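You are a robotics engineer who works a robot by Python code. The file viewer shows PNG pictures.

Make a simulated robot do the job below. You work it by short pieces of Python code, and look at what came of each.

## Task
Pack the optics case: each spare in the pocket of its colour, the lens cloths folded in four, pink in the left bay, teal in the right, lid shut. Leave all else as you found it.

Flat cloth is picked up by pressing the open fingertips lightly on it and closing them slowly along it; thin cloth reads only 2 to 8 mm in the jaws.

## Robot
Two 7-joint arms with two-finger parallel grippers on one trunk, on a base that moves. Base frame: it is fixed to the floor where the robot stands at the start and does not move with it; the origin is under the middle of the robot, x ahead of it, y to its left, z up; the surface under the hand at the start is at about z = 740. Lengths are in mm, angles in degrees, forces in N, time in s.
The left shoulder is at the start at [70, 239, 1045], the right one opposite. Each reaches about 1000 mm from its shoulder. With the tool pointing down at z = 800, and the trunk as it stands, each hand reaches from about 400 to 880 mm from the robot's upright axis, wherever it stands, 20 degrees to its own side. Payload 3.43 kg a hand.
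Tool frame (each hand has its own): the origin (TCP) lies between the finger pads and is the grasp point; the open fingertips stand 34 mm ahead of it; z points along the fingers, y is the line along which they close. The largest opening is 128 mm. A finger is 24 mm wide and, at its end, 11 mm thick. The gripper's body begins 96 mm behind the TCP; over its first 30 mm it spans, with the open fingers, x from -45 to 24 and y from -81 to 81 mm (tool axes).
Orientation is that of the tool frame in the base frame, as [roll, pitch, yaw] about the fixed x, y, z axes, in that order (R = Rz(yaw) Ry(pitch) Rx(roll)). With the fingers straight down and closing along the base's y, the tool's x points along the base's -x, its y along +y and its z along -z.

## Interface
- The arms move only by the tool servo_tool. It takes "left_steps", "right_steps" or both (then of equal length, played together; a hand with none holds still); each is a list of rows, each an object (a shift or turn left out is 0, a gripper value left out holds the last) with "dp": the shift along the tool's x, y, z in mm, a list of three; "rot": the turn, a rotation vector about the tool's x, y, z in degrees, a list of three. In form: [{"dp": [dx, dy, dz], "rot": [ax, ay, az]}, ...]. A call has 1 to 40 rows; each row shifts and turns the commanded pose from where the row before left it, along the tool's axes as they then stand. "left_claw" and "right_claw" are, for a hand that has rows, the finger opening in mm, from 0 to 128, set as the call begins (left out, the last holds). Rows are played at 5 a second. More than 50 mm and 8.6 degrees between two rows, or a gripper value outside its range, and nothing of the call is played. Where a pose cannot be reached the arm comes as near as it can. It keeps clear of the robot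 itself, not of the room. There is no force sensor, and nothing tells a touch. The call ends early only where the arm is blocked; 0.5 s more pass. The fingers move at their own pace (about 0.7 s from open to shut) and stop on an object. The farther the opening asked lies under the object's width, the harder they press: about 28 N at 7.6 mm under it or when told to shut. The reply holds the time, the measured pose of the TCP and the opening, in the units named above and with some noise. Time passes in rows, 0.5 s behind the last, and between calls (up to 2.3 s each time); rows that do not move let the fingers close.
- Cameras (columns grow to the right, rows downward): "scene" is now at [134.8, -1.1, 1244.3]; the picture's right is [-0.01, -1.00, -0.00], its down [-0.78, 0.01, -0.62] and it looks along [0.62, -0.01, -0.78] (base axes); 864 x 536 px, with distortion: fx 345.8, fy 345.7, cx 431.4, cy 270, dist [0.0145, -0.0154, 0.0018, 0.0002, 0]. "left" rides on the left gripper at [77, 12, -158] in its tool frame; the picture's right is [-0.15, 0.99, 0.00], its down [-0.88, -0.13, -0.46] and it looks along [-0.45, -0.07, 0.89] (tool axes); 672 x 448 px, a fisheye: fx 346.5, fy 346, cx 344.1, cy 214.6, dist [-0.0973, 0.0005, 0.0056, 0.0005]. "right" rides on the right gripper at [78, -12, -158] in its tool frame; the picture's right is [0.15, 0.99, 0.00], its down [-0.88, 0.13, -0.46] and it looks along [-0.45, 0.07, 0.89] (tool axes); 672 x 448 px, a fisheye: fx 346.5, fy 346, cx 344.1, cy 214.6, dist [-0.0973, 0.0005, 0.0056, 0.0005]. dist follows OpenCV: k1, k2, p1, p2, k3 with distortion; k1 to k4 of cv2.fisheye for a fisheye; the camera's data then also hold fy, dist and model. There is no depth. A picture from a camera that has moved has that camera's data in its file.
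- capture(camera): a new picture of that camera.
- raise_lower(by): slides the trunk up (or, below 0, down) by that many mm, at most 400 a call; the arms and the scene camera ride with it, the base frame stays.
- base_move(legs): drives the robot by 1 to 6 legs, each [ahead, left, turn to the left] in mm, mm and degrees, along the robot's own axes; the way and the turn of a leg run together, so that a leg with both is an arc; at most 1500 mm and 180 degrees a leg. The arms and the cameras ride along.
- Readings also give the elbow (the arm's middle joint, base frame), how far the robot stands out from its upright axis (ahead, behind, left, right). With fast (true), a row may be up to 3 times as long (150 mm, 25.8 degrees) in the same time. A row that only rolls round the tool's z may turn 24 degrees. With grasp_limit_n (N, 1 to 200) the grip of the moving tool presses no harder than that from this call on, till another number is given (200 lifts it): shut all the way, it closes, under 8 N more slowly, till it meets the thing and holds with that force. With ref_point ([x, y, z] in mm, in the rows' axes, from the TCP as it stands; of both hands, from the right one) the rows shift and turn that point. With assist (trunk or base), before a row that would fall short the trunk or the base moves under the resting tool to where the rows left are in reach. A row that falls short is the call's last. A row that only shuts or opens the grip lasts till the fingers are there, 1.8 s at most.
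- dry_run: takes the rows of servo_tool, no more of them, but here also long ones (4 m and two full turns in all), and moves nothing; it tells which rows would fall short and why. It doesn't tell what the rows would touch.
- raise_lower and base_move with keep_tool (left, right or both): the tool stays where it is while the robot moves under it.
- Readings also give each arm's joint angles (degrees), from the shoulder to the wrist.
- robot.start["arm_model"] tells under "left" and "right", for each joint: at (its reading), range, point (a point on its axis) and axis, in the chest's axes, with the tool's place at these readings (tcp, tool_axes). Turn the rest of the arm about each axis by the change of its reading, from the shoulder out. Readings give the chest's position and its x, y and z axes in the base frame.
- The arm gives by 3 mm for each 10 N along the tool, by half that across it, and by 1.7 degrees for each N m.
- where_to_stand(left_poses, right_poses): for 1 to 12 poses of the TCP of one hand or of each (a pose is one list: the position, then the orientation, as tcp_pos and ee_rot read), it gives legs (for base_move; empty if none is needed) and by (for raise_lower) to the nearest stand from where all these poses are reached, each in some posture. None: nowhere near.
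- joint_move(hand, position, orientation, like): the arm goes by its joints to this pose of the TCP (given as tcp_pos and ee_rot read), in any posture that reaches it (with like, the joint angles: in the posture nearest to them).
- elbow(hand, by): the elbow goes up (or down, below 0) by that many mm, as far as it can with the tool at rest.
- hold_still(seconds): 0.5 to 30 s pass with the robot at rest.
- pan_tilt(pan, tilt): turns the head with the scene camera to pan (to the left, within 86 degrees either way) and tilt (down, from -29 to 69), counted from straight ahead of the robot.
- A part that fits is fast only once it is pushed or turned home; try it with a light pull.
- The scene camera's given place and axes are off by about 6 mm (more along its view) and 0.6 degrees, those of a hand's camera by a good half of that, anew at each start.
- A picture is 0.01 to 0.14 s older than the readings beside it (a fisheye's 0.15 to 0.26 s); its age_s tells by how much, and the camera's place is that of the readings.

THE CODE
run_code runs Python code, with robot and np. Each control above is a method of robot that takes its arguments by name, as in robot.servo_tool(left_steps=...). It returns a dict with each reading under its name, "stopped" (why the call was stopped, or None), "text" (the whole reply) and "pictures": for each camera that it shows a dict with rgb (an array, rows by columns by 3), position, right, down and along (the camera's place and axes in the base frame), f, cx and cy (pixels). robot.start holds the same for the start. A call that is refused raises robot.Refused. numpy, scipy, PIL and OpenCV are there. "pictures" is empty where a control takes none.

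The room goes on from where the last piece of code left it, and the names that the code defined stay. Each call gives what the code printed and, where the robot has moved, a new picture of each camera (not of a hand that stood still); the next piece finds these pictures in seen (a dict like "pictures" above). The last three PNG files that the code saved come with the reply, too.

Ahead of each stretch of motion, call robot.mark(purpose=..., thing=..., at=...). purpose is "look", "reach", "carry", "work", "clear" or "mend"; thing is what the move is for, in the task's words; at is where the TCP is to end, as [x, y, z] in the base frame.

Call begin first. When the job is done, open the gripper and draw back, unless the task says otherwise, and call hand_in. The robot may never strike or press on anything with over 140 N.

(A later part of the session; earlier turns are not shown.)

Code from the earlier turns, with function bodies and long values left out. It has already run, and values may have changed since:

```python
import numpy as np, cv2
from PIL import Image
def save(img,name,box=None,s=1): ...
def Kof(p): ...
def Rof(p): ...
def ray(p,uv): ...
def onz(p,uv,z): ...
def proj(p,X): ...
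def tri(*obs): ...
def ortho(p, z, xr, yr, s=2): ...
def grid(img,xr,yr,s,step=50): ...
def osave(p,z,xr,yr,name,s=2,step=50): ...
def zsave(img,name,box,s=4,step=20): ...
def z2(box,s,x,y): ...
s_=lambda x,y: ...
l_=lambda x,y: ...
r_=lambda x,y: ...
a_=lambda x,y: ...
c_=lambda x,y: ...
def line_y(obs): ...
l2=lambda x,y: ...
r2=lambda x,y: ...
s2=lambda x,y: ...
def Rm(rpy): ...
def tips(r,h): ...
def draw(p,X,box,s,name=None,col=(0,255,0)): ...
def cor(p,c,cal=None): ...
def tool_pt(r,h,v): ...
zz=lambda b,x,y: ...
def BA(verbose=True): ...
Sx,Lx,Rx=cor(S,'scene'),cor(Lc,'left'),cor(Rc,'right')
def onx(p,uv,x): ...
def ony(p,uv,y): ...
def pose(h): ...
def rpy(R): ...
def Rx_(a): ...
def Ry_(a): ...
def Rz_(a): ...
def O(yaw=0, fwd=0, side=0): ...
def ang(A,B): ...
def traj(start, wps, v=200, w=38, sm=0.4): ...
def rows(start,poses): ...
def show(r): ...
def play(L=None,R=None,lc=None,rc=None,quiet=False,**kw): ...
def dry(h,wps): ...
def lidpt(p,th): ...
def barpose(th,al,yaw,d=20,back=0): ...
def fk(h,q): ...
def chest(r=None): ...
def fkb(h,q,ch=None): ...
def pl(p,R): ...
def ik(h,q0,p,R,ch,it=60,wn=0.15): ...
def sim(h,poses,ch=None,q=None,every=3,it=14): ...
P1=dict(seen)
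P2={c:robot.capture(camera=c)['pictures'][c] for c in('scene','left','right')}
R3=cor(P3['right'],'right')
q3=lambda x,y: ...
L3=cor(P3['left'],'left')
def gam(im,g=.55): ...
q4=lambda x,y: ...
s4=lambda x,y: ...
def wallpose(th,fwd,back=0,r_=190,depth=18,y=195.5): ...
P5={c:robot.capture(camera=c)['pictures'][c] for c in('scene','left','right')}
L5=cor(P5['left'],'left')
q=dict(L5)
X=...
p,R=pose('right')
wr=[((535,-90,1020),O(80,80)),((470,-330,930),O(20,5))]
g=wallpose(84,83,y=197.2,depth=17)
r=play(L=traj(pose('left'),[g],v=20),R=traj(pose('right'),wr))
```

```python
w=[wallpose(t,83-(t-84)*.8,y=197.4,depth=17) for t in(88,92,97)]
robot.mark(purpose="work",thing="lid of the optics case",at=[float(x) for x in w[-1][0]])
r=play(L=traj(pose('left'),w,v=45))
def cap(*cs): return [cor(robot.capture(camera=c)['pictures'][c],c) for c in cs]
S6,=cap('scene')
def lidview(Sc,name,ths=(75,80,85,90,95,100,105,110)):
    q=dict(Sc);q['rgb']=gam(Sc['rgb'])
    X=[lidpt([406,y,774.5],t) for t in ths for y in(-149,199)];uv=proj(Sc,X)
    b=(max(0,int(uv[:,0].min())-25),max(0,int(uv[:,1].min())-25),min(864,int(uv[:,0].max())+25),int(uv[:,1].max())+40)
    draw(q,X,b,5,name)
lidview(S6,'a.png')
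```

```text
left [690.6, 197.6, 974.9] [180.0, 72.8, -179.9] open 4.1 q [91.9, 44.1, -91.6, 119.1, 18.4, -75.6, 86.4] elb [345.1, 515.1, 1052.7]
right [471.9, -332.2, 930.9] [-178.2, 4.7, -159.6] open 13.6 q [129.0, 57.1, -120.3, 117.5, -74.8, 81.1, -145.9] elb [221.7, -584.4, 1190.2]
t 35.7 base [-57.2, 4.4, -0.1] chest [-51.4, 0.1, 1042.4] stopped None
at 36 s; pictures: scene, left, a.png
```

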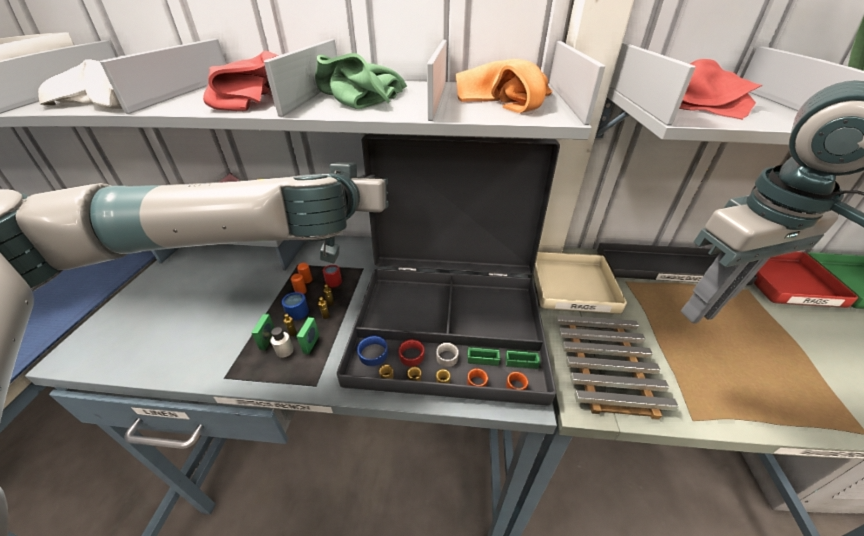

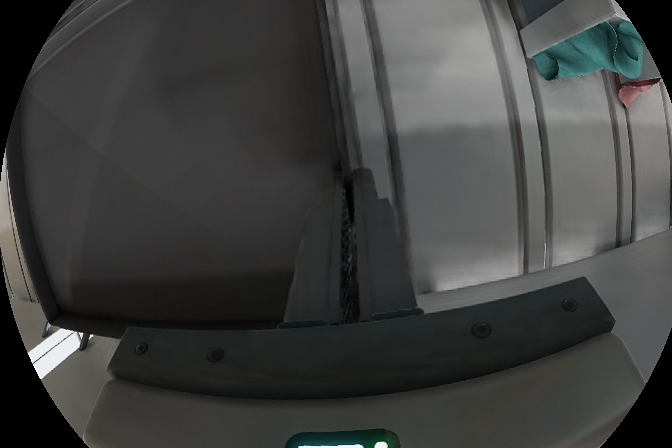

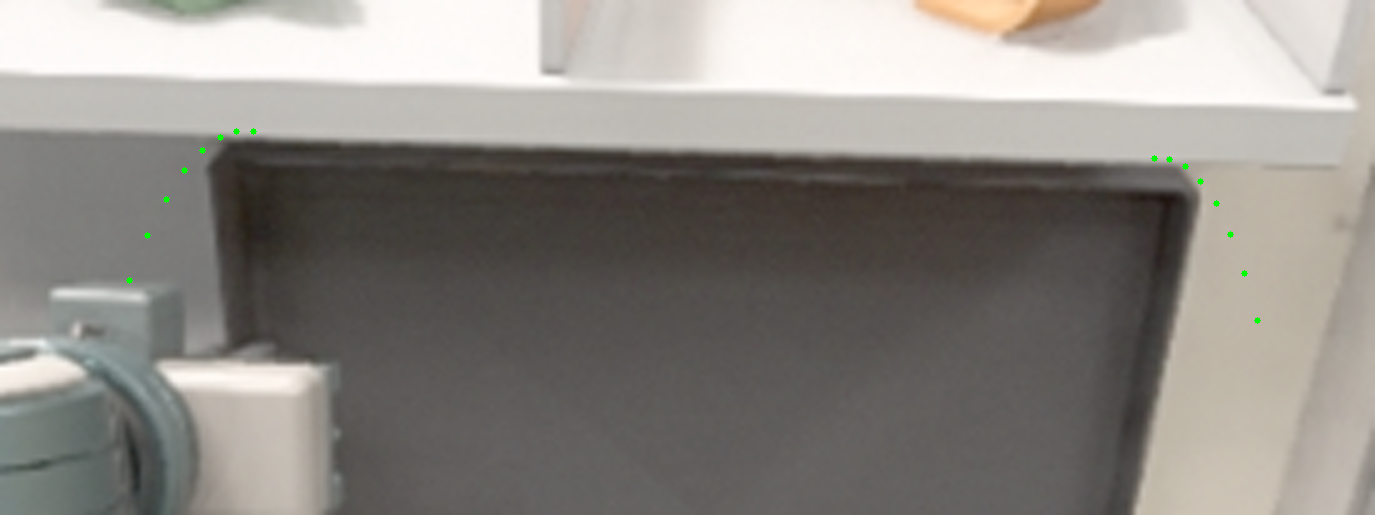

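```python
R5=cor(robot.capture(camera='right')['pictures']['right'],'right')
L2=cor(P2['left'],'left');L1=cor(P1['left'],'left')
xr,yr=(400,540),(-155,205)
ims=[grid(ortho(p,762,xr,yr,4),xr,yr,4,20) for p in(L3,R3,S6)]
Image.fromarray(np.vstack(ims[:2])).save('a.png');Image.fromarray(np.vstack([ims[2],grid(ortho(R5,762,xr,yr,4),xr,yr,4,20)])).save('b.png')
xr,yr=(450,710),(240,400)
Image.fromarray(np.hstack([grid(gam(ortho(p,782,xr,yr,3),.7),xr,yr,3,20) for p in(Lx,L2,Sx)])).save('c.png')
```

```text
at 36 s; pictures: a.png, b.png, c.png
```

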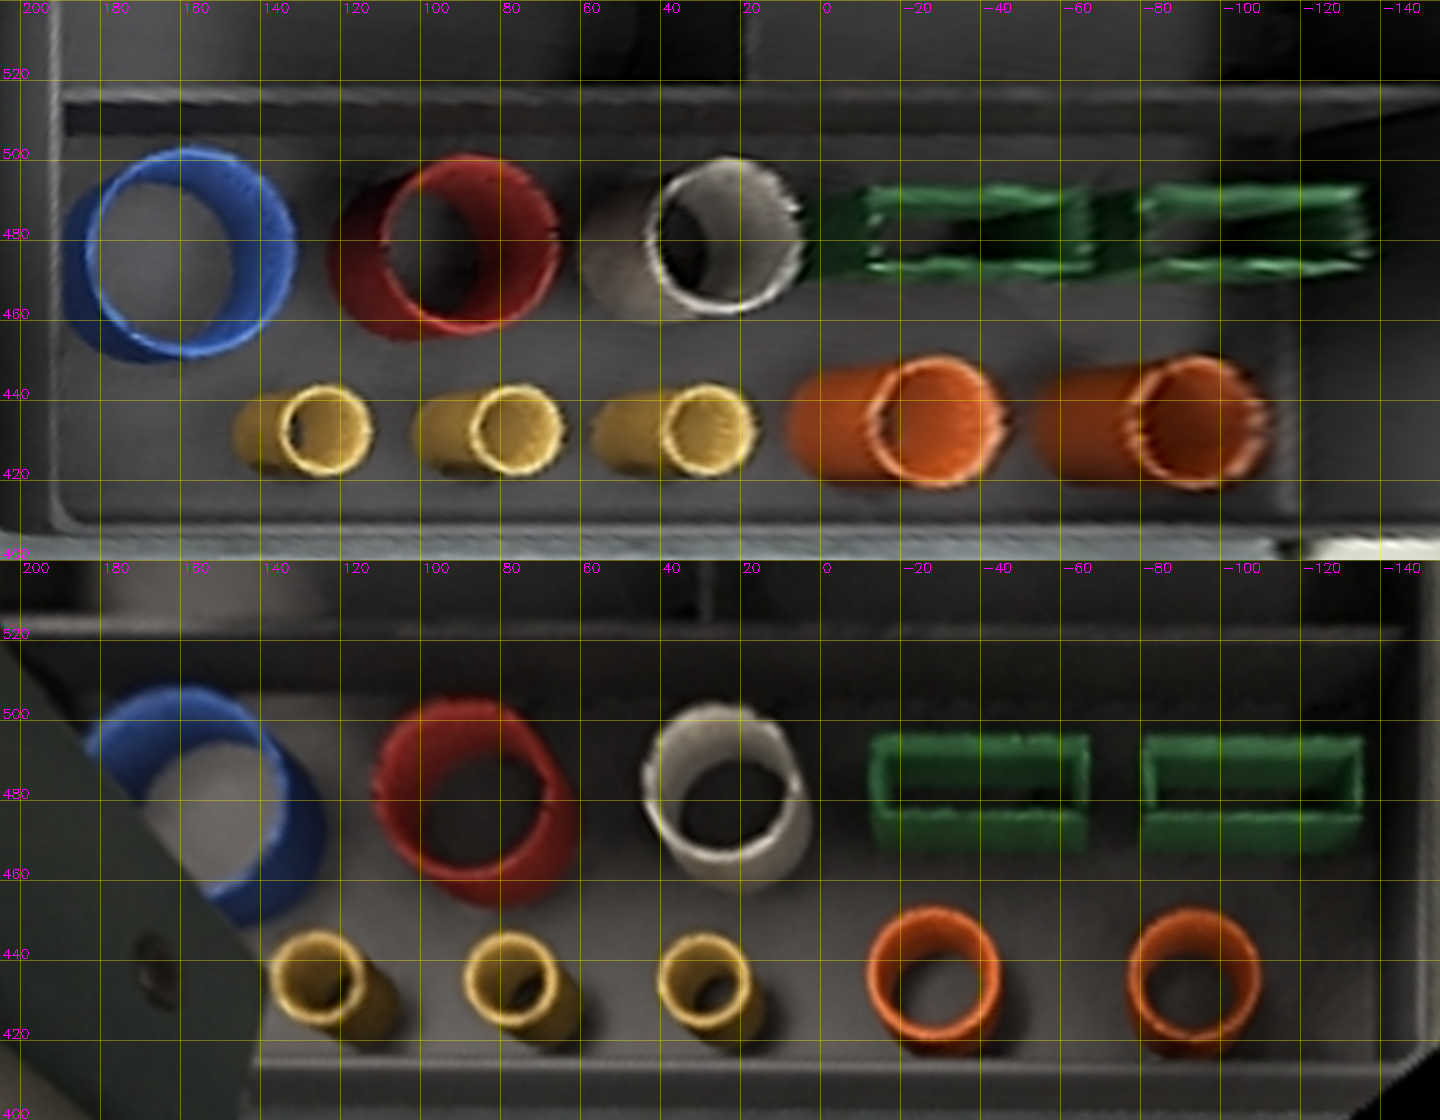

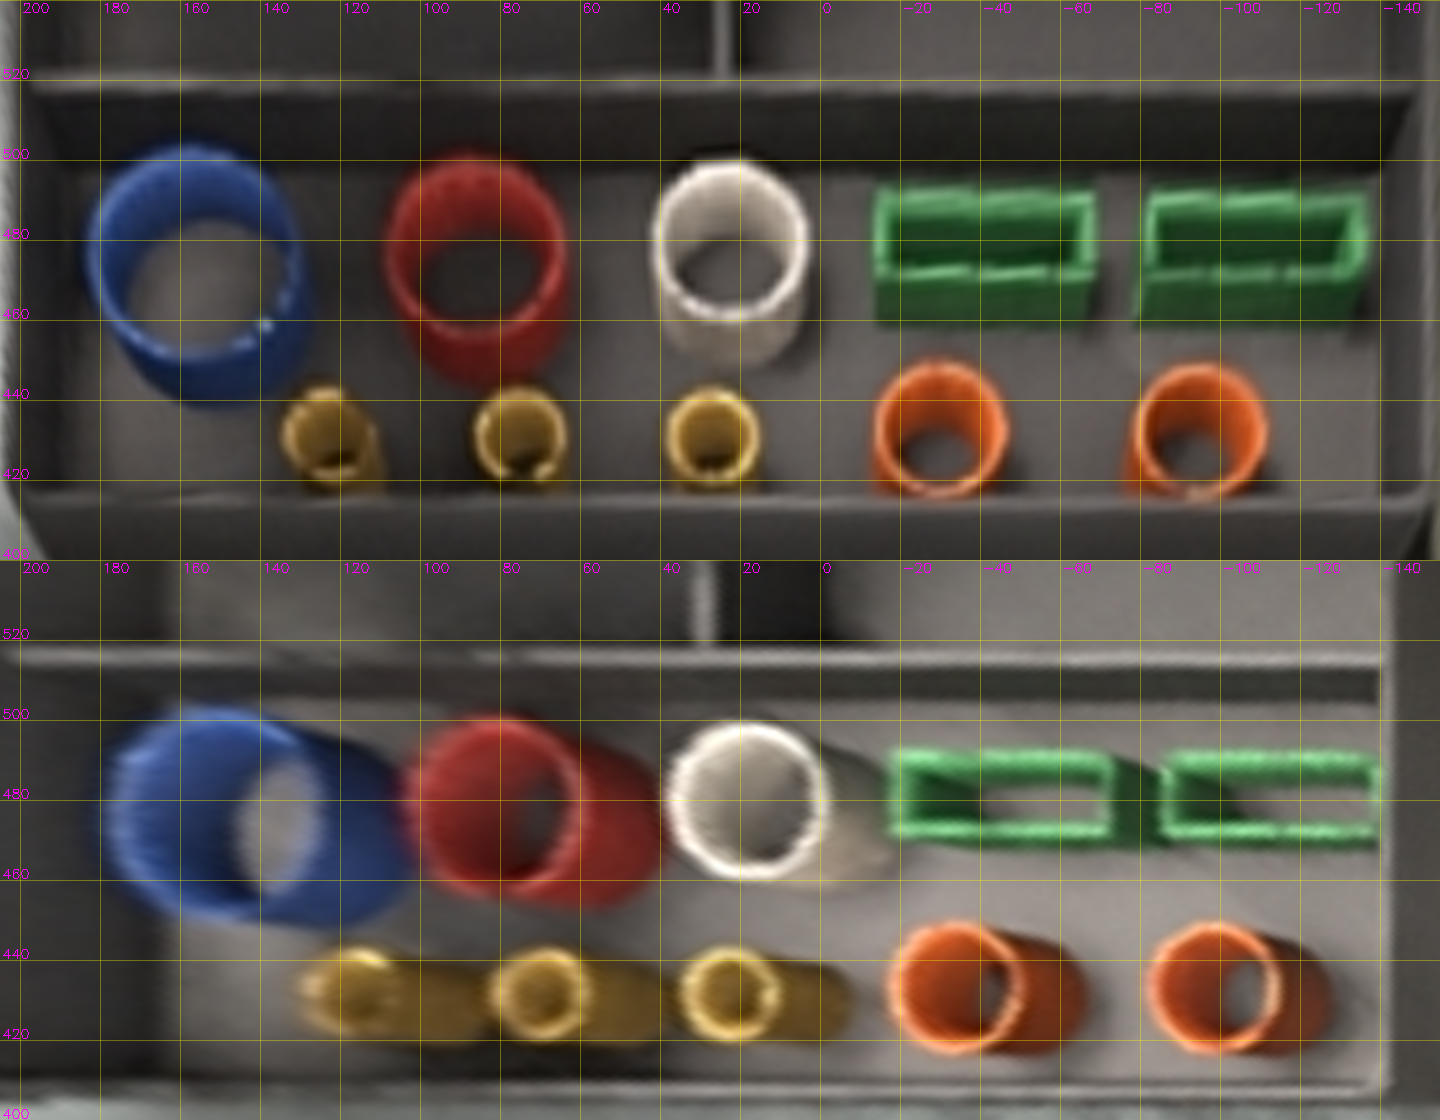

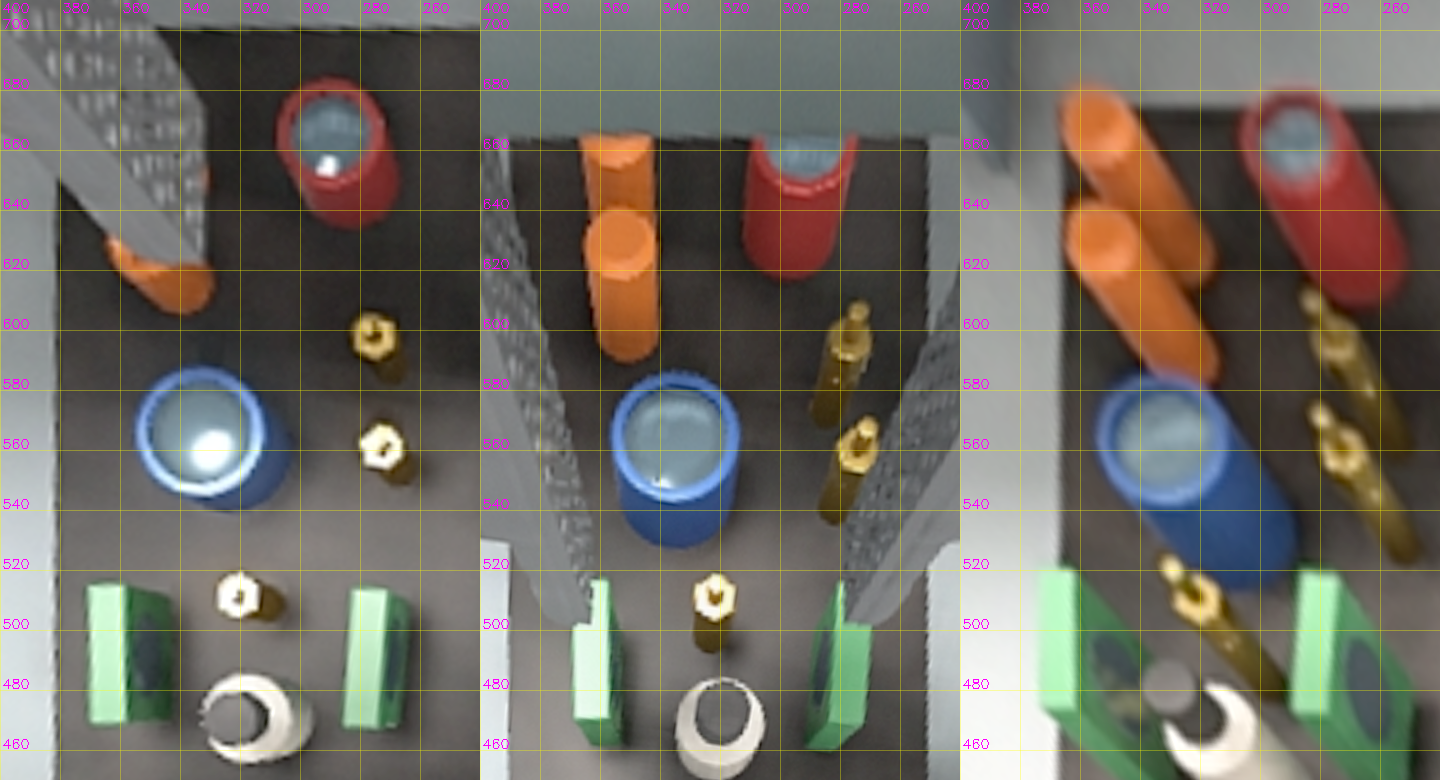

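```python
p,R=pose('left')
robot.mark(purpose="clear",thing="lid of the optics case",at=[float(x) for x in p-R[:,2]*55])
r=play(L=traj((p,R),[(p-R[:,2]*50,R,90)]),lc=22,quiet=True)
def tcp_for(tip,R): return np.array(tip,float)-R[:,2]*34
hv=tcp_for([491,282,812],O())
robot.mark(purpose="reach",thing="green filter",at=[float(x) for x in hv])
r=play(L=traj(pose('left'),[(hv,O())],v=200))
```

```text
left [491.0, 279.8, 846.4] [-179.9, 0.0, 180.0] open 21.9 q [95.8, 52.9, -91.3, 114.2, 94.3, -91.3, 61.3] elb [295.2, 559.0, 1072.1]
right [471.9, -332.4, 930.9] [-178.2, 4.7, -159.6] open 13.6 q [128.8, 57.2, -120.4, 117.7, -75.1, 80.9, -145.8] elb [224.7, -583.2, 1192.8]
t 40.5 base [-57.2, 4.4, -0.1] chest [-52.1, -0.8, 1044.5] stopped None
at 41 s; pictures: scene, left
```

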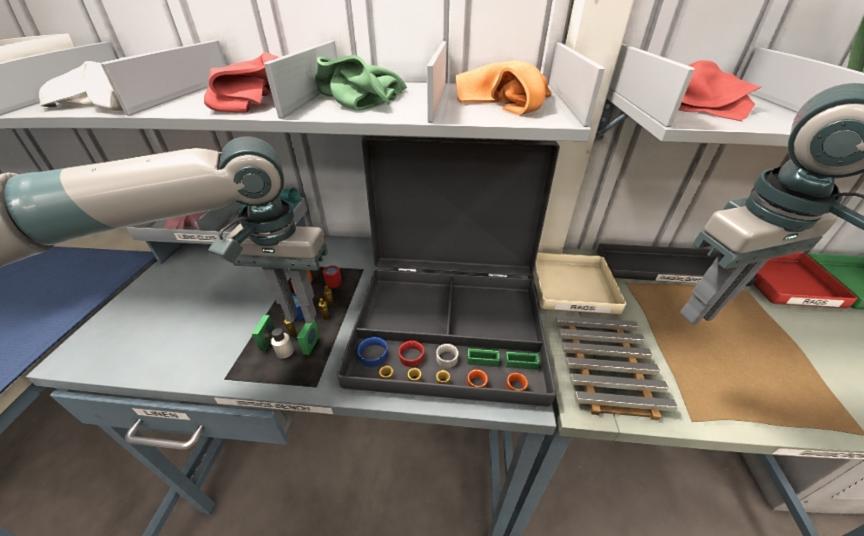

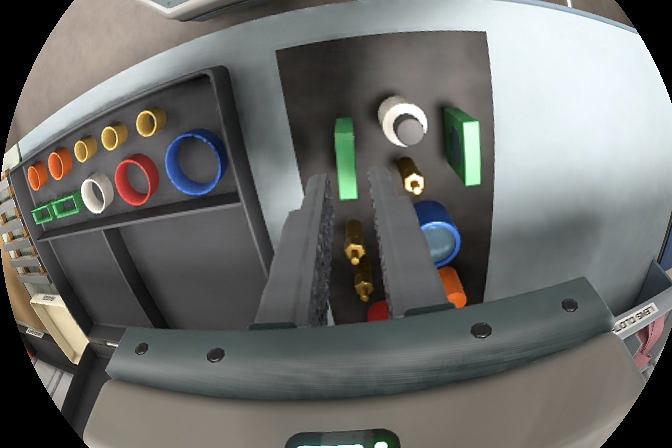

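```python
L7,S7=cap('left','scene')
xr,yr=(445,620),(255,385)
Image.fromarray(np.hstack([grid(gam(ortho(L7,z,xr,yr,5),.7),xr,yr,5,10) for z in(790,779)])).save('a.png')
xr,yr=(400,540),(-155,205)
Image.fromarray(np.vstack([grid(ortho(p,760,xr,yr,4),xr,yr,4,20) for p in(L7,S7)])).save('b.png')
lidview(S7,'c.png')
```

```text
at 41 s; pictures: a.png, b.png, c.png
```

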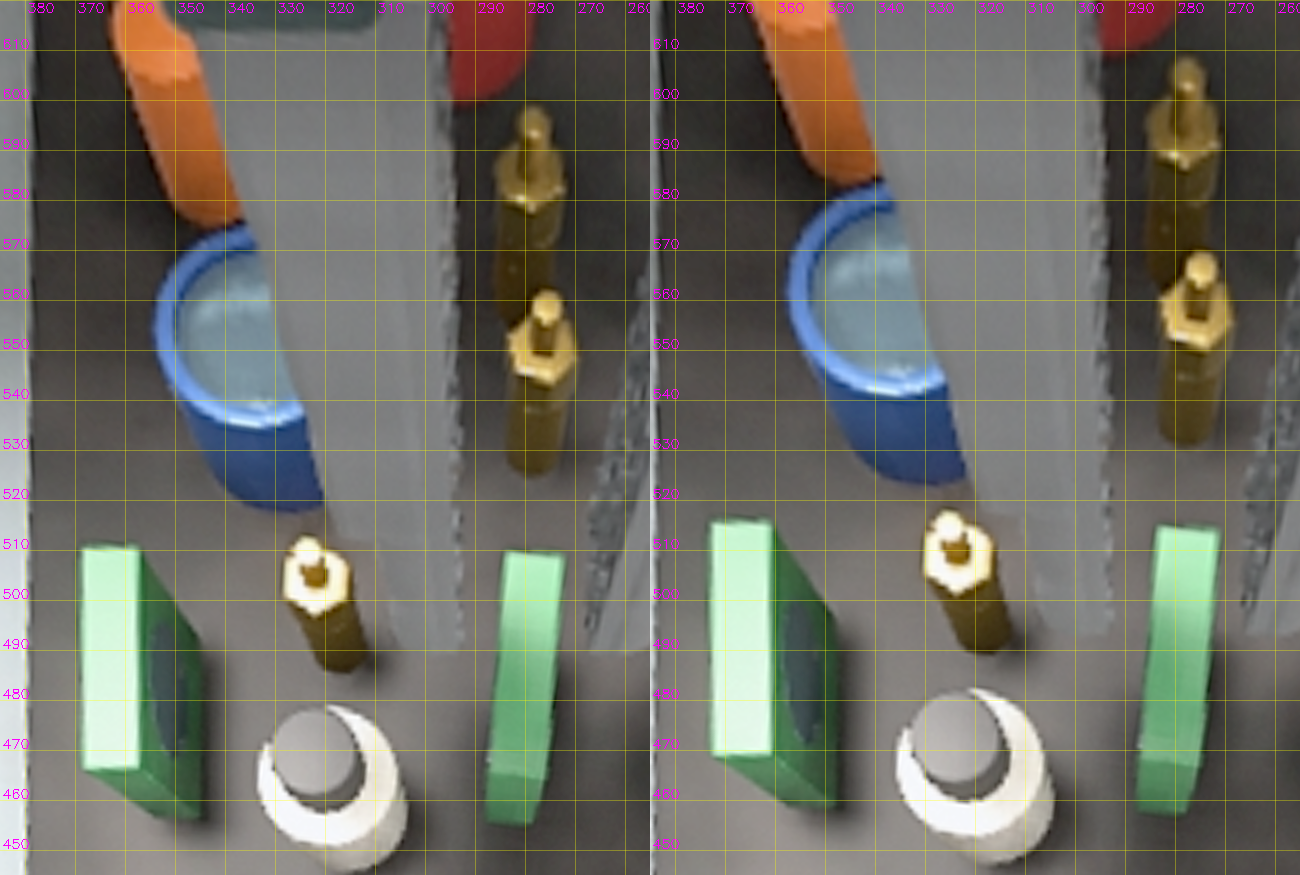

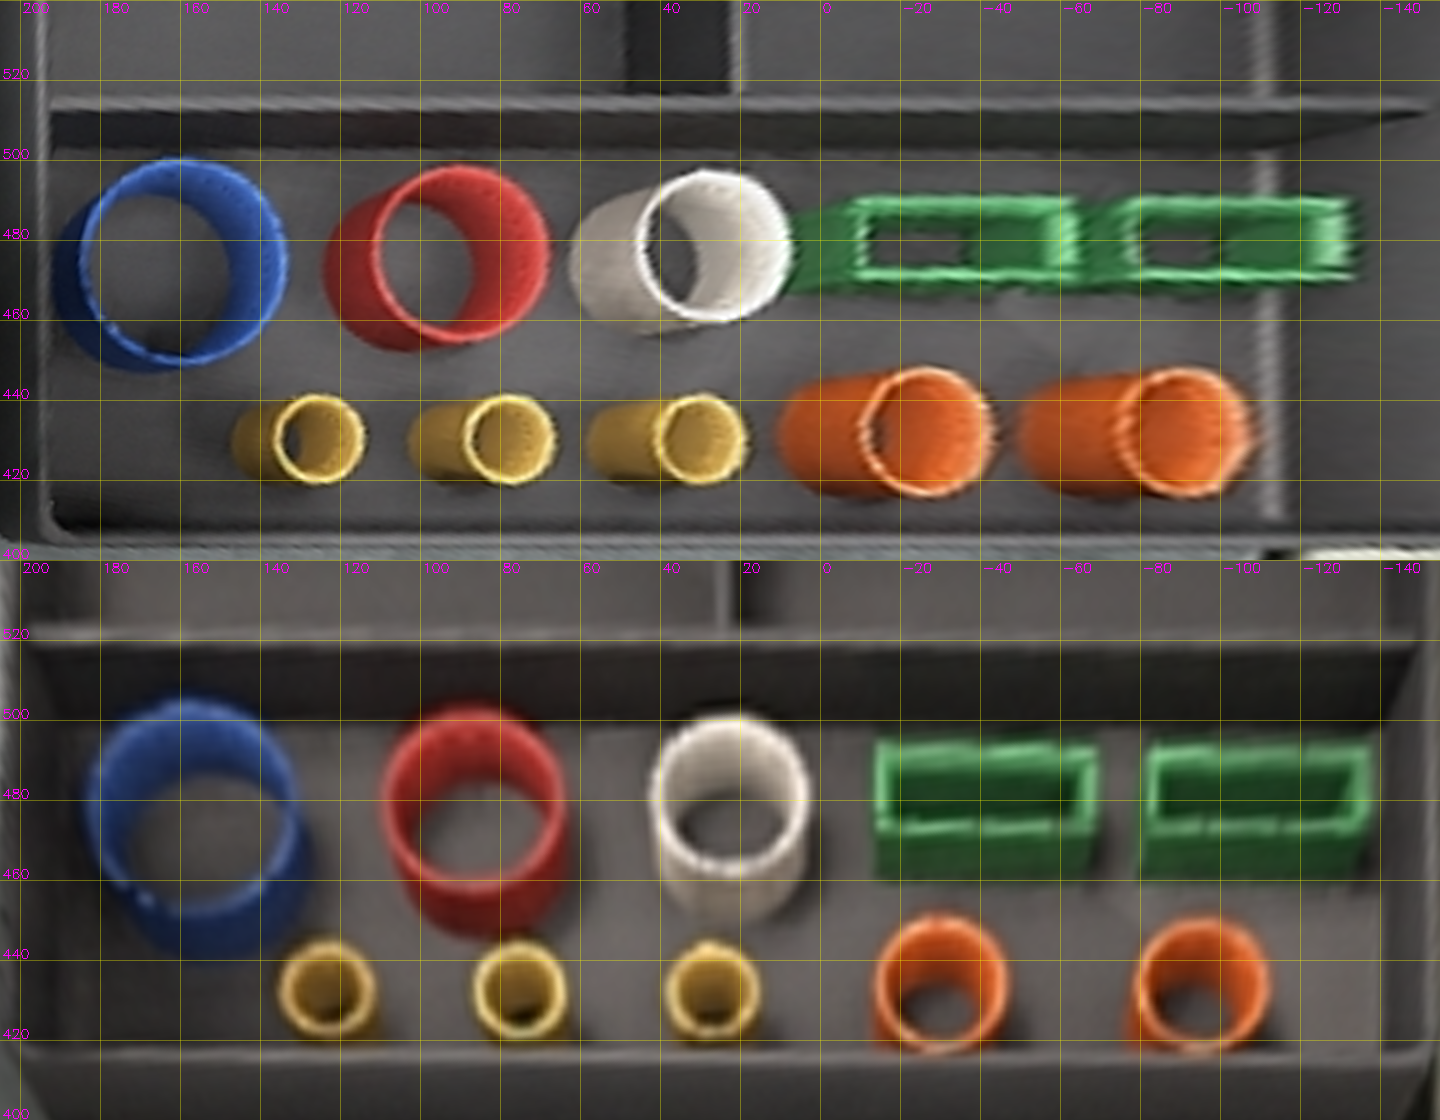

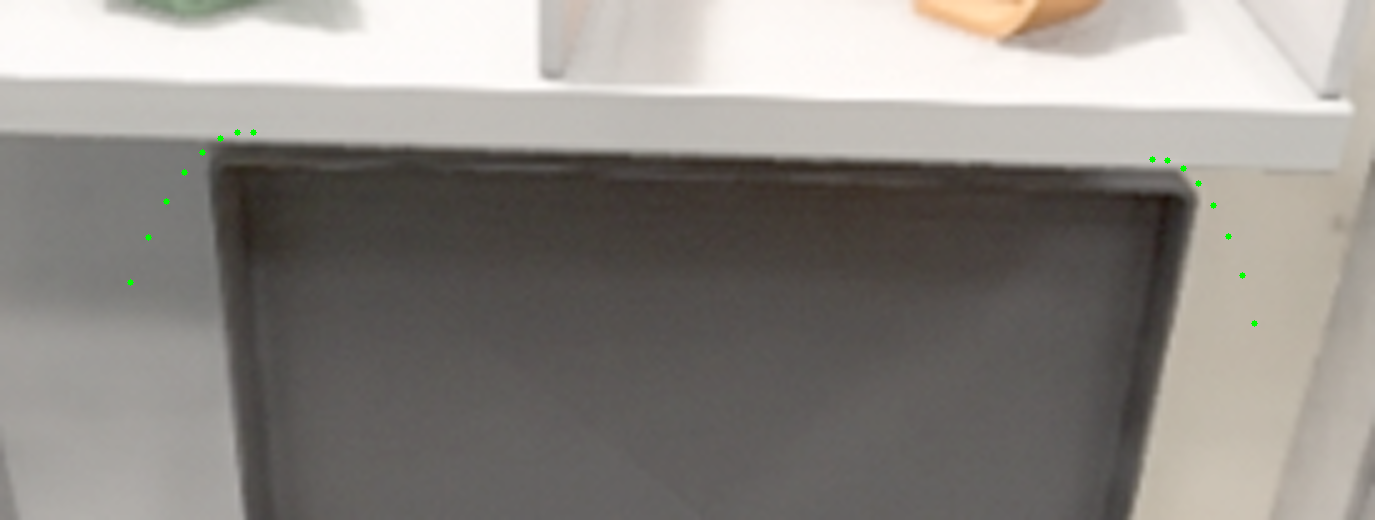

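```python
def fl(p): return [float(x) for x in p]
def grip(h,n=15,c=0):
    return play(**{h[0].upper():[pose(h)],h[0]+'c':c},grasp_limit_n=n,quiet=True)
def pick(name,xy,R,tipz=765,n=15):
    g=tcp_for([xy[0],xy[1],tipz],R);robot.mark(purpose="reach",thing=name,at=fl(g))
    p0,_=pose('left');up=g+[0,0,max(5,(p0[2]-g[2])*.6)]
    r=play(L=traj(pose('left'),[(up,R,90),(g,R,90)]),quiet=True);r=grip('left',n)
    print('picked at',pose('left')[0]-g,'opening',r['left_opening']);return r
r=pick('green filter',(488.8,280.6),O(-5))
if 8<r['left_opening']<16:
    hv=tcp_for([481,-105,765+33],O(-90));robot.mark(purpose="carry",thing="green filter",at=fl(hv))
    r=play(L=traj(pose('left'),[((489,278,852),O(-7),140),((482,-80,852),O(-88)),(hv,O(-90),100)],v=220,w=41))
```

```text
picked at [-0.9  0.4 -0.5] opening 11.4
left [480.6, -104.3, 832.2] [179.8, 0.2, 90.0] open 11.4 q [92.6, 3.8, -89.9, 93.8, 92.2, -89.8, 0.0] elb [445.8, 237.8, 1068.2]
right [471.9, -332.1, 930.3] [-178.3, 4.8, -159.6] open 13.6 q [128.4, 57.2, -120.6, 118.0, -75.5, 80.5, -145.5] elb [222.8, -584.9, 1197.8]
t 46.9 base [-57.2, 4.4, -0.1] chest [-51.9, -2.0, 1050.2] stopped None
at 47 s; pictures: scene, left
```

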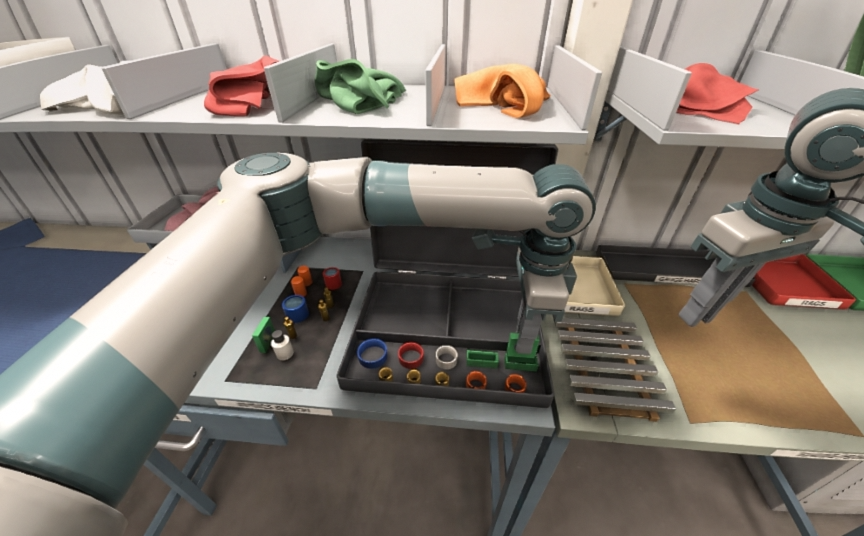

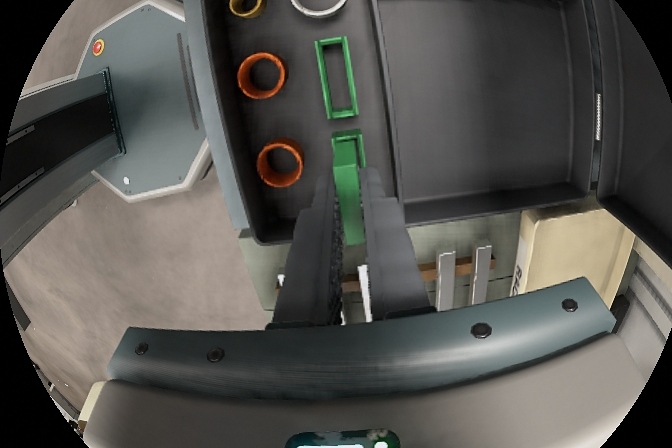

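```python
L8,=cap('left')
xr,yr=(405,530),(-145,50)
Image.fromarray(grid(gam(ortho(L8,760,xr,yr,6),.7),xr,yr,6,10)).save('a.png')
p,R=pose('left')
box=[p+R@np.array([sx*22.5,sy*6,z]) for sx in(-1,1) for sy in(-1,1) for z in(12,59)]
draw(L8,box,(300,100,400,260),7,'b.png')
print(L8['position'])
```

```text
[490.2 -28.6 980.9]
at 47 s; pictures: a.png, b.png
```

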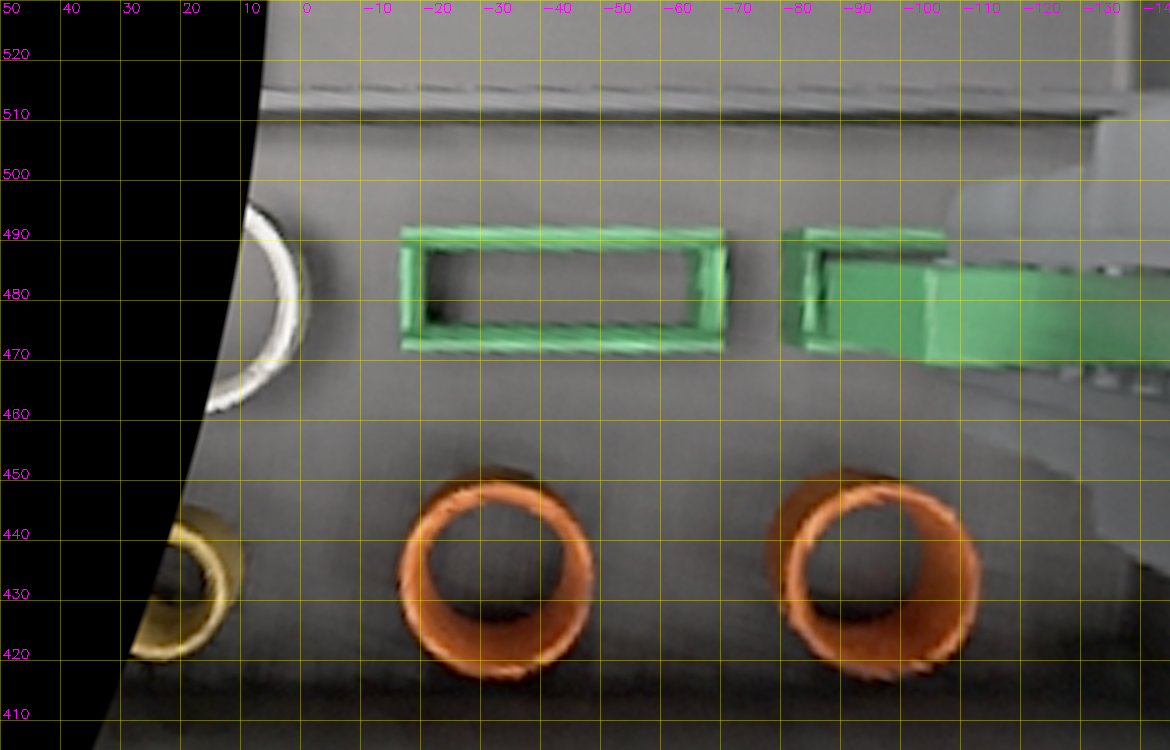

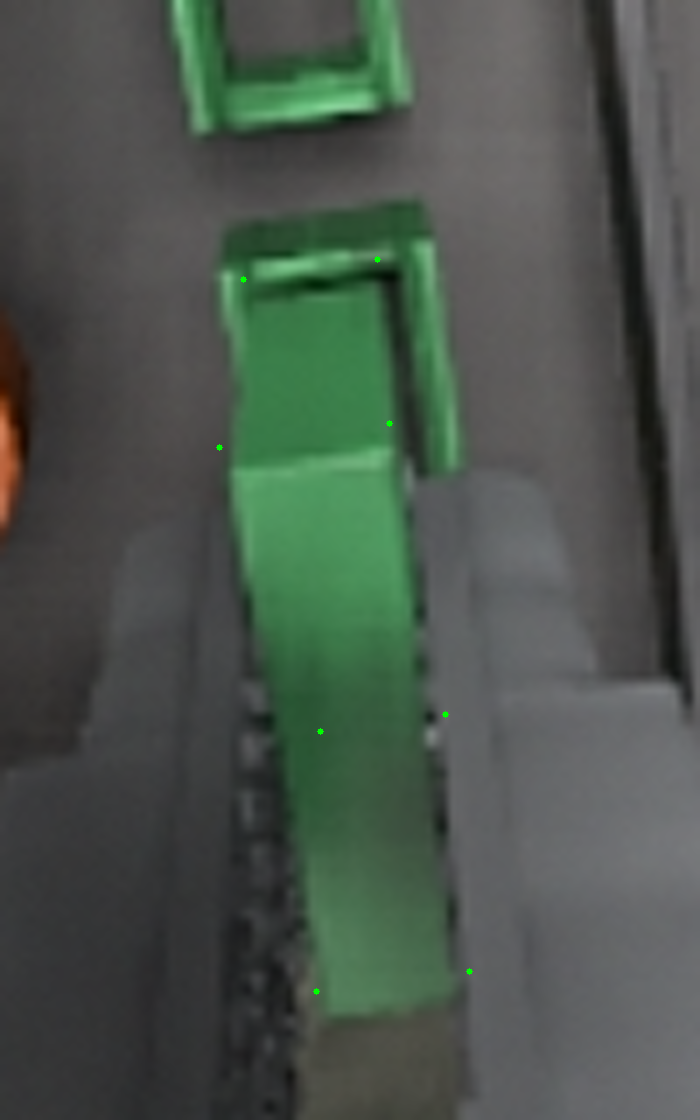

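```python
def place(name,dxy,z,op,R=None):
    p,R0=pose('left');R=R0 if R is None else R;e=np.array([p[0]+dxy[0],p[1]+dxy[1],z]);robot.mark(purpose="carry",thing=name,at=fl(e))
    r=play(L=traj((p,R0),[((e[0],e[1],p[2]-6),R,40),(e,R,60)]),quiet=True);print('placed at',pose('left')[0],'err',pose('left')[0]-e,r['left_ee_rot'])
    if r['stopped']: return False
    robot.mark(purpose="clear",thing=name,at=fl(e+[0,0,45]))
    play(L=[pose('left')],lc=op,quiet=True);return True
def nexthover(name,tip,R,op=None,via=(),z=852):
    p,R0=pose('left');hv=tcp_for(tip,R);robot.mark(purpose="reach",thing=name,at=fl(hv))
    return play(L=traj((p,R0),[((p[0],p[1],p[2]+25),R0,130),((p[0],p[1]+8,z),R0,160),*via,(hv,R)],v=230,w=41),lc=op)
if place('green filter',(1.1,-5.4),802.8,22,O(-90)):
    r=nexthover('green filter',(490.5,363,815),O())
```

```text
placed at [ 481.8 -109.8  805. ] err [ 0.1 -0.1  2.2] [179.9, -0.4, 89.9]
left [490.5, 363.3, 848.7] [-179.8, -0.2, 179.9] open 22.1 q [95.2, 61.4, -90.6, 111.1, 93.9, -92.8, 49.6] elb [245.7, 599.6, 1070.3]
right [470.8, -331.7, 930.6] [-178.1, 4.7, -159.6] open 13.6 q [128.5, 57.2, -120.6, 117.8, -75.4, 80.6, -145.7] elb [226.8, -585.6, 1193.0]
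t 52.9 base [-57.2, 4.4, -0.1] chest [-52.6, 0.2, 1047.6] stopped None
at 53 s; pictures: scene, left
```

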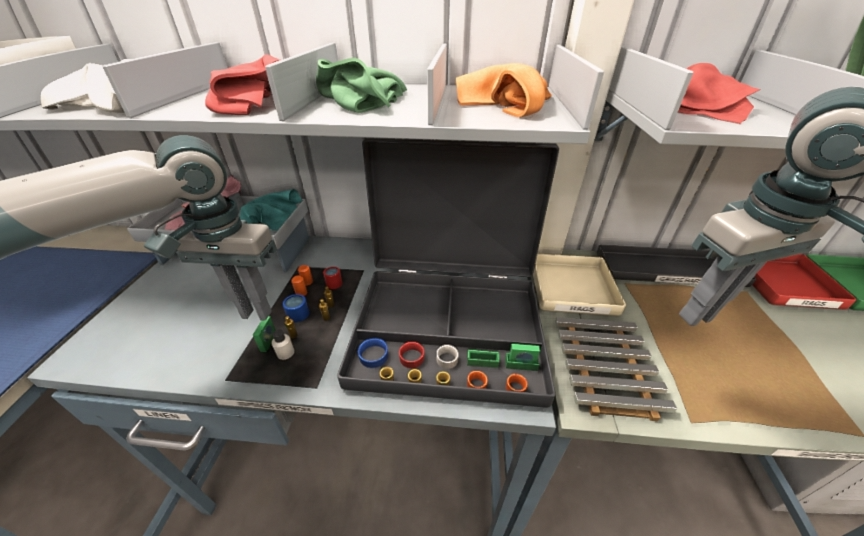

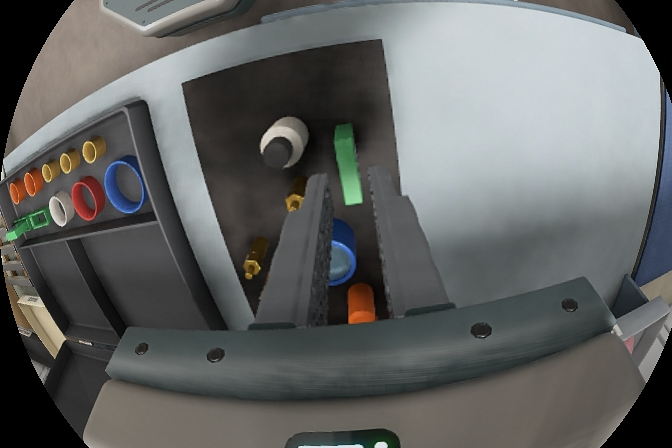

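```python
L9,S9=cap('left','scene')
xr,yr=(445,540),(300,385)
Image.fromarray(grid(gam(ortho(L9,786,xr,yr,8),.7),xr,yr,8,10)).save('a.png')
draw(S9,[[482+sx*6,-109+sy*22,z] for sx in(-1,1) for sy in(-1,1) for z in(745,791)],(440,325,560,400),9,'b.png')
```

```text
at 53 s; pictures: a.png, b.png
```

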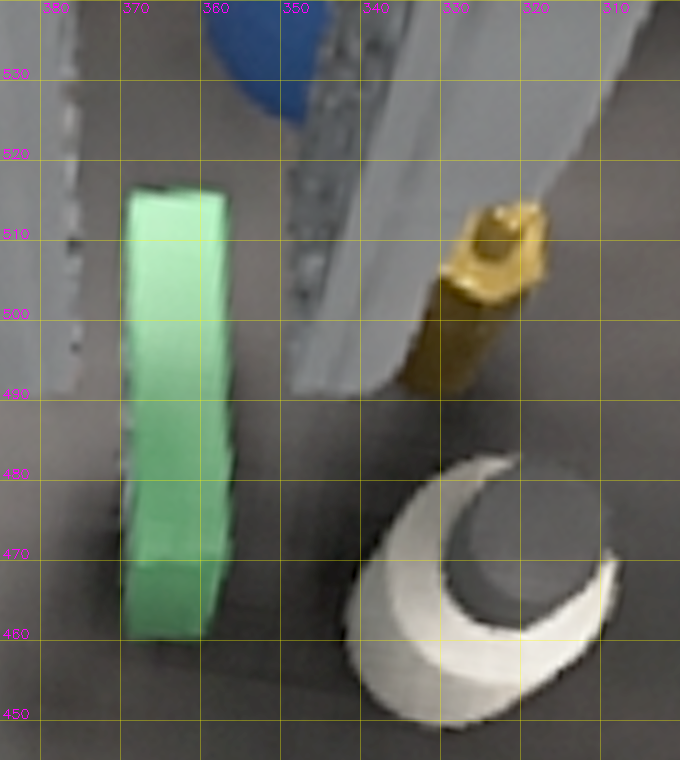

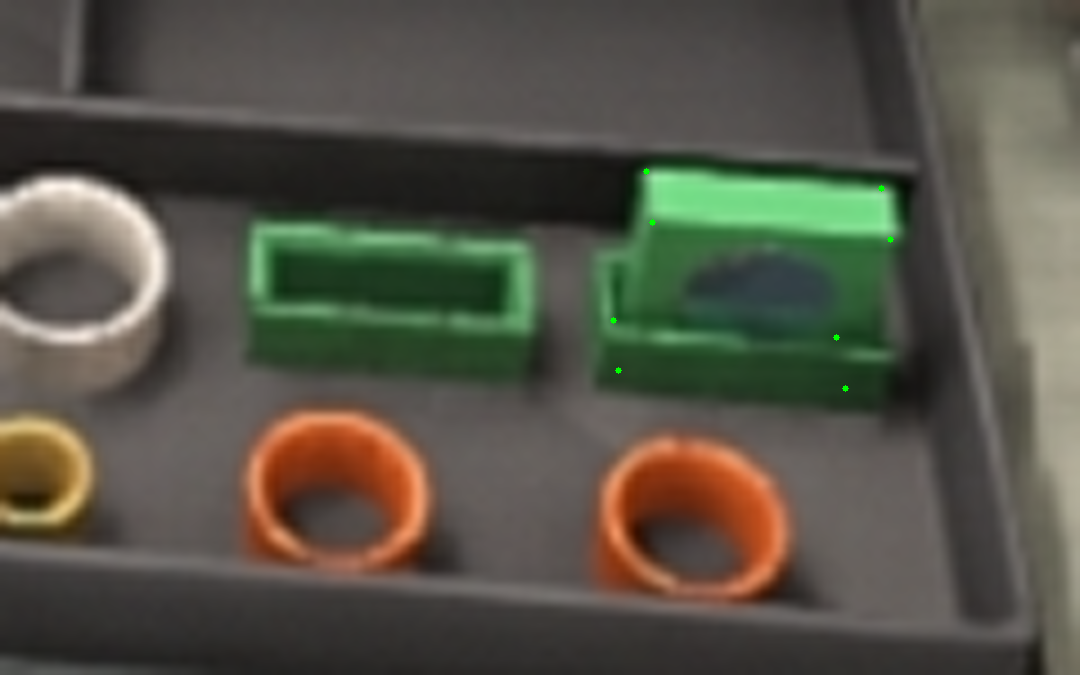

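```python
r=pick('green filter',(492.5,362.8),O(0.5))
if 8<r['left_opening']<16:
    hv=tcp_for([481.5,-42,765+31],O(-90));robot.mark(purpose="carry",thing="green filter",at=fl(hv))
    r=play(L=traj(pose('left'),[((492,362,850),O(0),140),((492,335,872),O(-6)),((482,-15,855),O(-88)),(hv,O(-90),100)],v=220,w=41))
L8,=cap('left')
xr,yr=(405,530),(-125,70)
Image.fromarray(grid(gam(ortho(L8,757.5,xr,yr,6),.7),xr,yr,6,10)).save('a.png')
p,R=pose('left')
box=[p+R@np.array([sx*23,sy*6,z]) for sx in(-1,1) for sy in(-1,1) for z in(12.5,58.5)]
draw(L8,box,(300,100,400,260),7,'b.png')
print(L8['position'])
```

```text
picked at [-0.5 -0.4  1.6] opening 11.4
left [479.9, -40.4, 829.7] [179.9, 0.2, 89.8] open 11.1 q [91.8, 12.2, -89.5, 101.6, 91.6, -90.2, -0.8] elb [435.8, 297.0, 1063.5]
right [470.5, -331.6, 928.7] [-178.3, 4.8, -159.6] open 13.6 q [128.4, 57.2, -120.7, 118.0, -75.6, 80.4, -145.5] elb [224.7, -586.0, 1196.6]
t 60.2 base [-57.2, 4.4, -0.1] chest [-52.4, -1.4, 1051.0] stopped None
[489.   36.2 977.3]
at 60 s; pictures: scene, left, a.png, b.png
```

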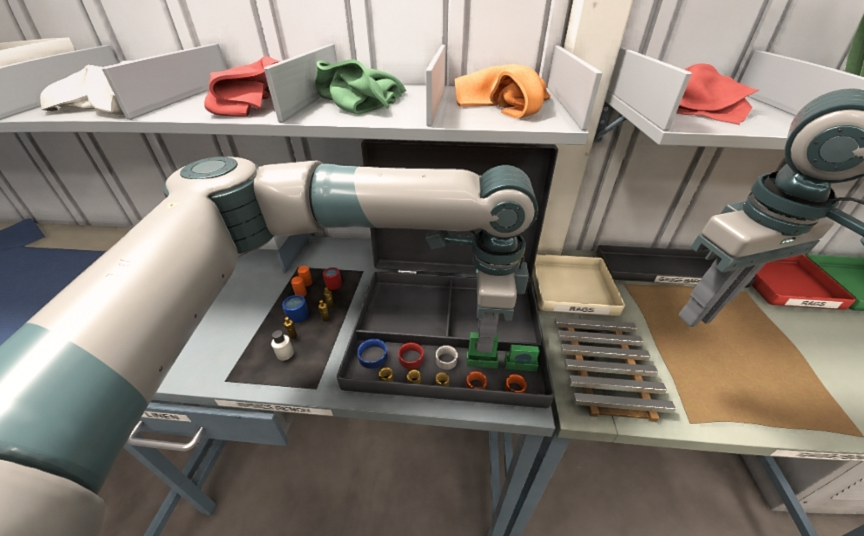

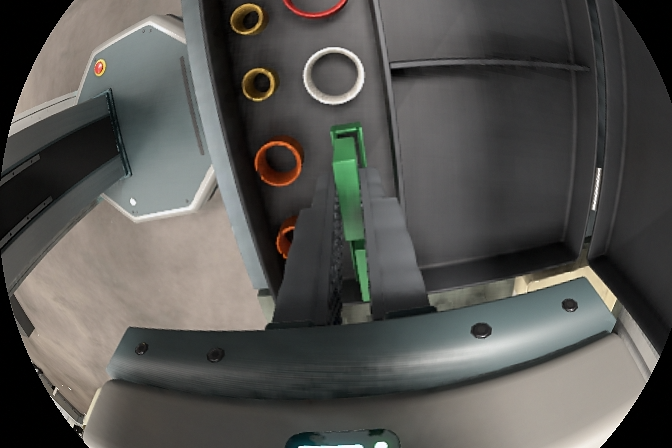

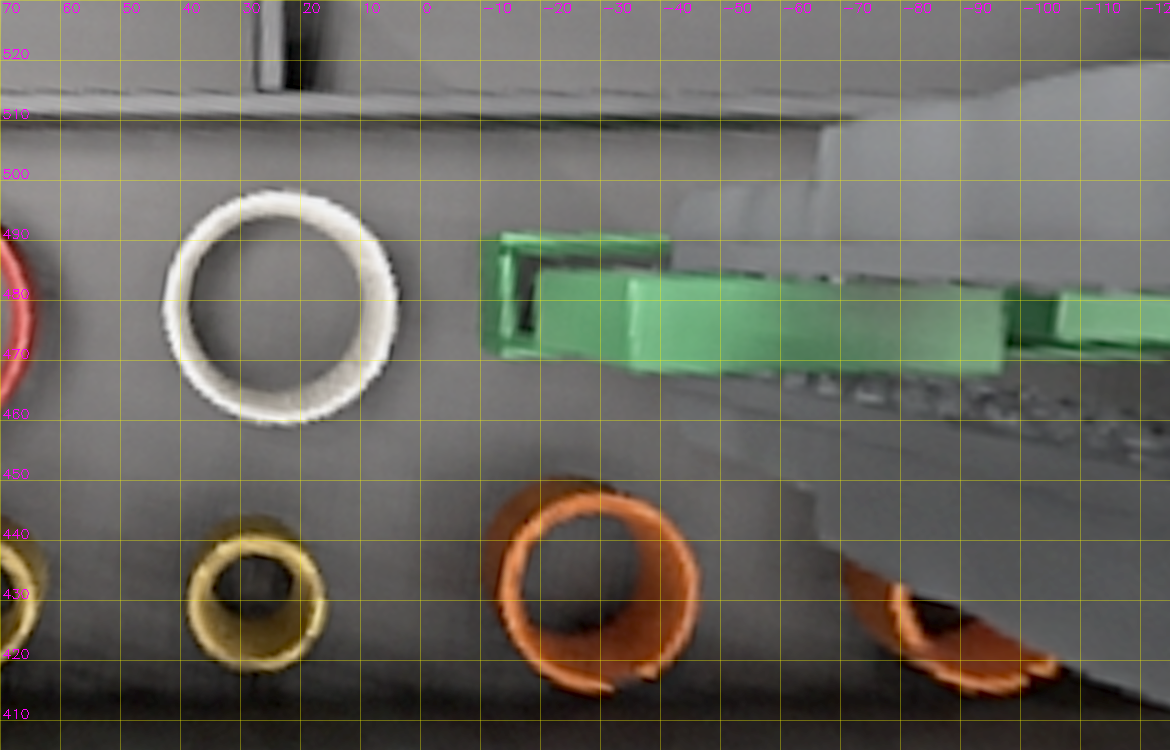

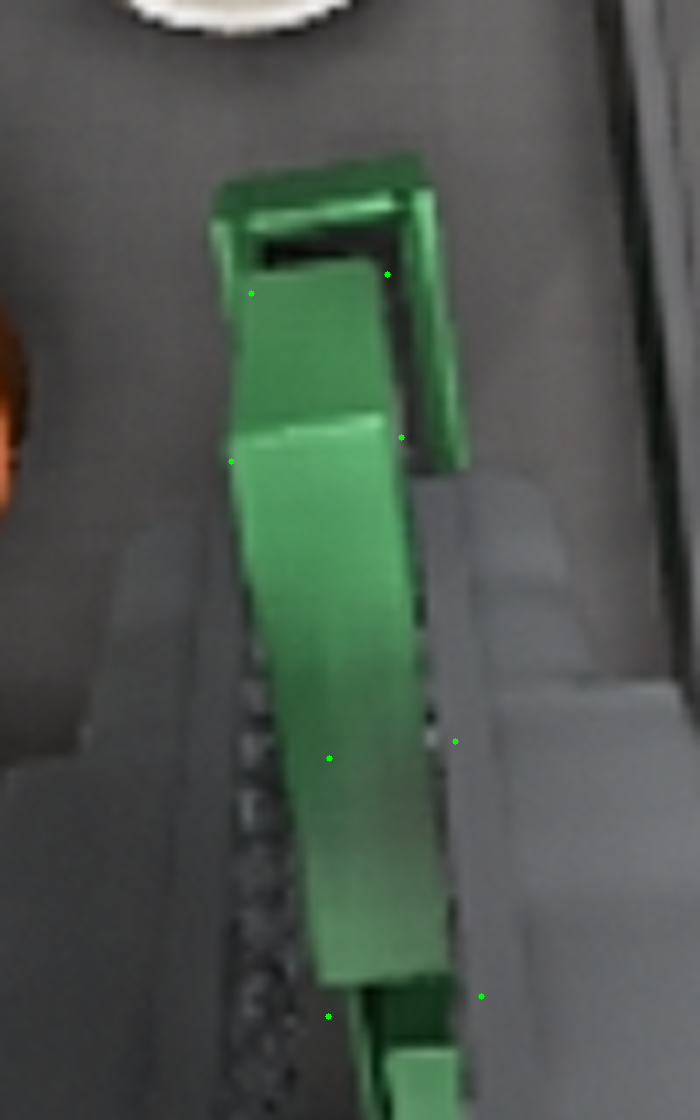

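```python
for i in range(4):
    c=robot.capture(camera='left');print(c['pictures']['left']['position'],np.round(c['pictures']['left']['along']*1000),c.get('left_tcp_pos'),c.get('time'))
if place('green filter',(1.7,-1.9),804,22,O(-90)):
    r=nexthover('white bottle',(470.3,321.5,812),O(-20),op=45,z=856)
L9,S9=cap('left','scene')
xr,yr=(440,540),(270,365)
Image.fromarray(grid(gam(ortho(L9,777,xr,yr,8),.7),xr,yr,8,10)).save('a.png');print(L9['position'])
```

```text
[490.8  38.3 987.5] [ -66. -452. -889.] None None
[490.8  38.3 987.5] [ -66. -452. -889.] None None
[490.8  38.3 987.5] [ -66. -452. -889.] None None
[490.8  38.3 987.5] [ -66. -452. -889.] None None
placed at [481.9 -43.1 804.5] err [ 0.3 -0.8  0.5] [-179.9, -0.4, 89.8]
left [470.1, 320.9, 844.2] [-179.5, -0.1, 160.1] open 45.3 q [93.2, 59.4, -89.0, 117.1, 93.4, -92.1, 38.0] elb [259.0, 591.2, 1063.5]
right [471.1, -330.9, 930.9] [-178.2, 4.7, -159.6] open 13.6 q [128.3, 57.3, -120.7, 117.9, -75.7, 80.3, -145.6] elb [224.7, -586.0, 1196.6]
t 65.8 base [-57.2, 4.4, -0.1] chest [-53.1, 0.1, 1050.1] stopped None
[402.7 358.  993.5]
at 66 s; pictures: scene, left, a.png
```

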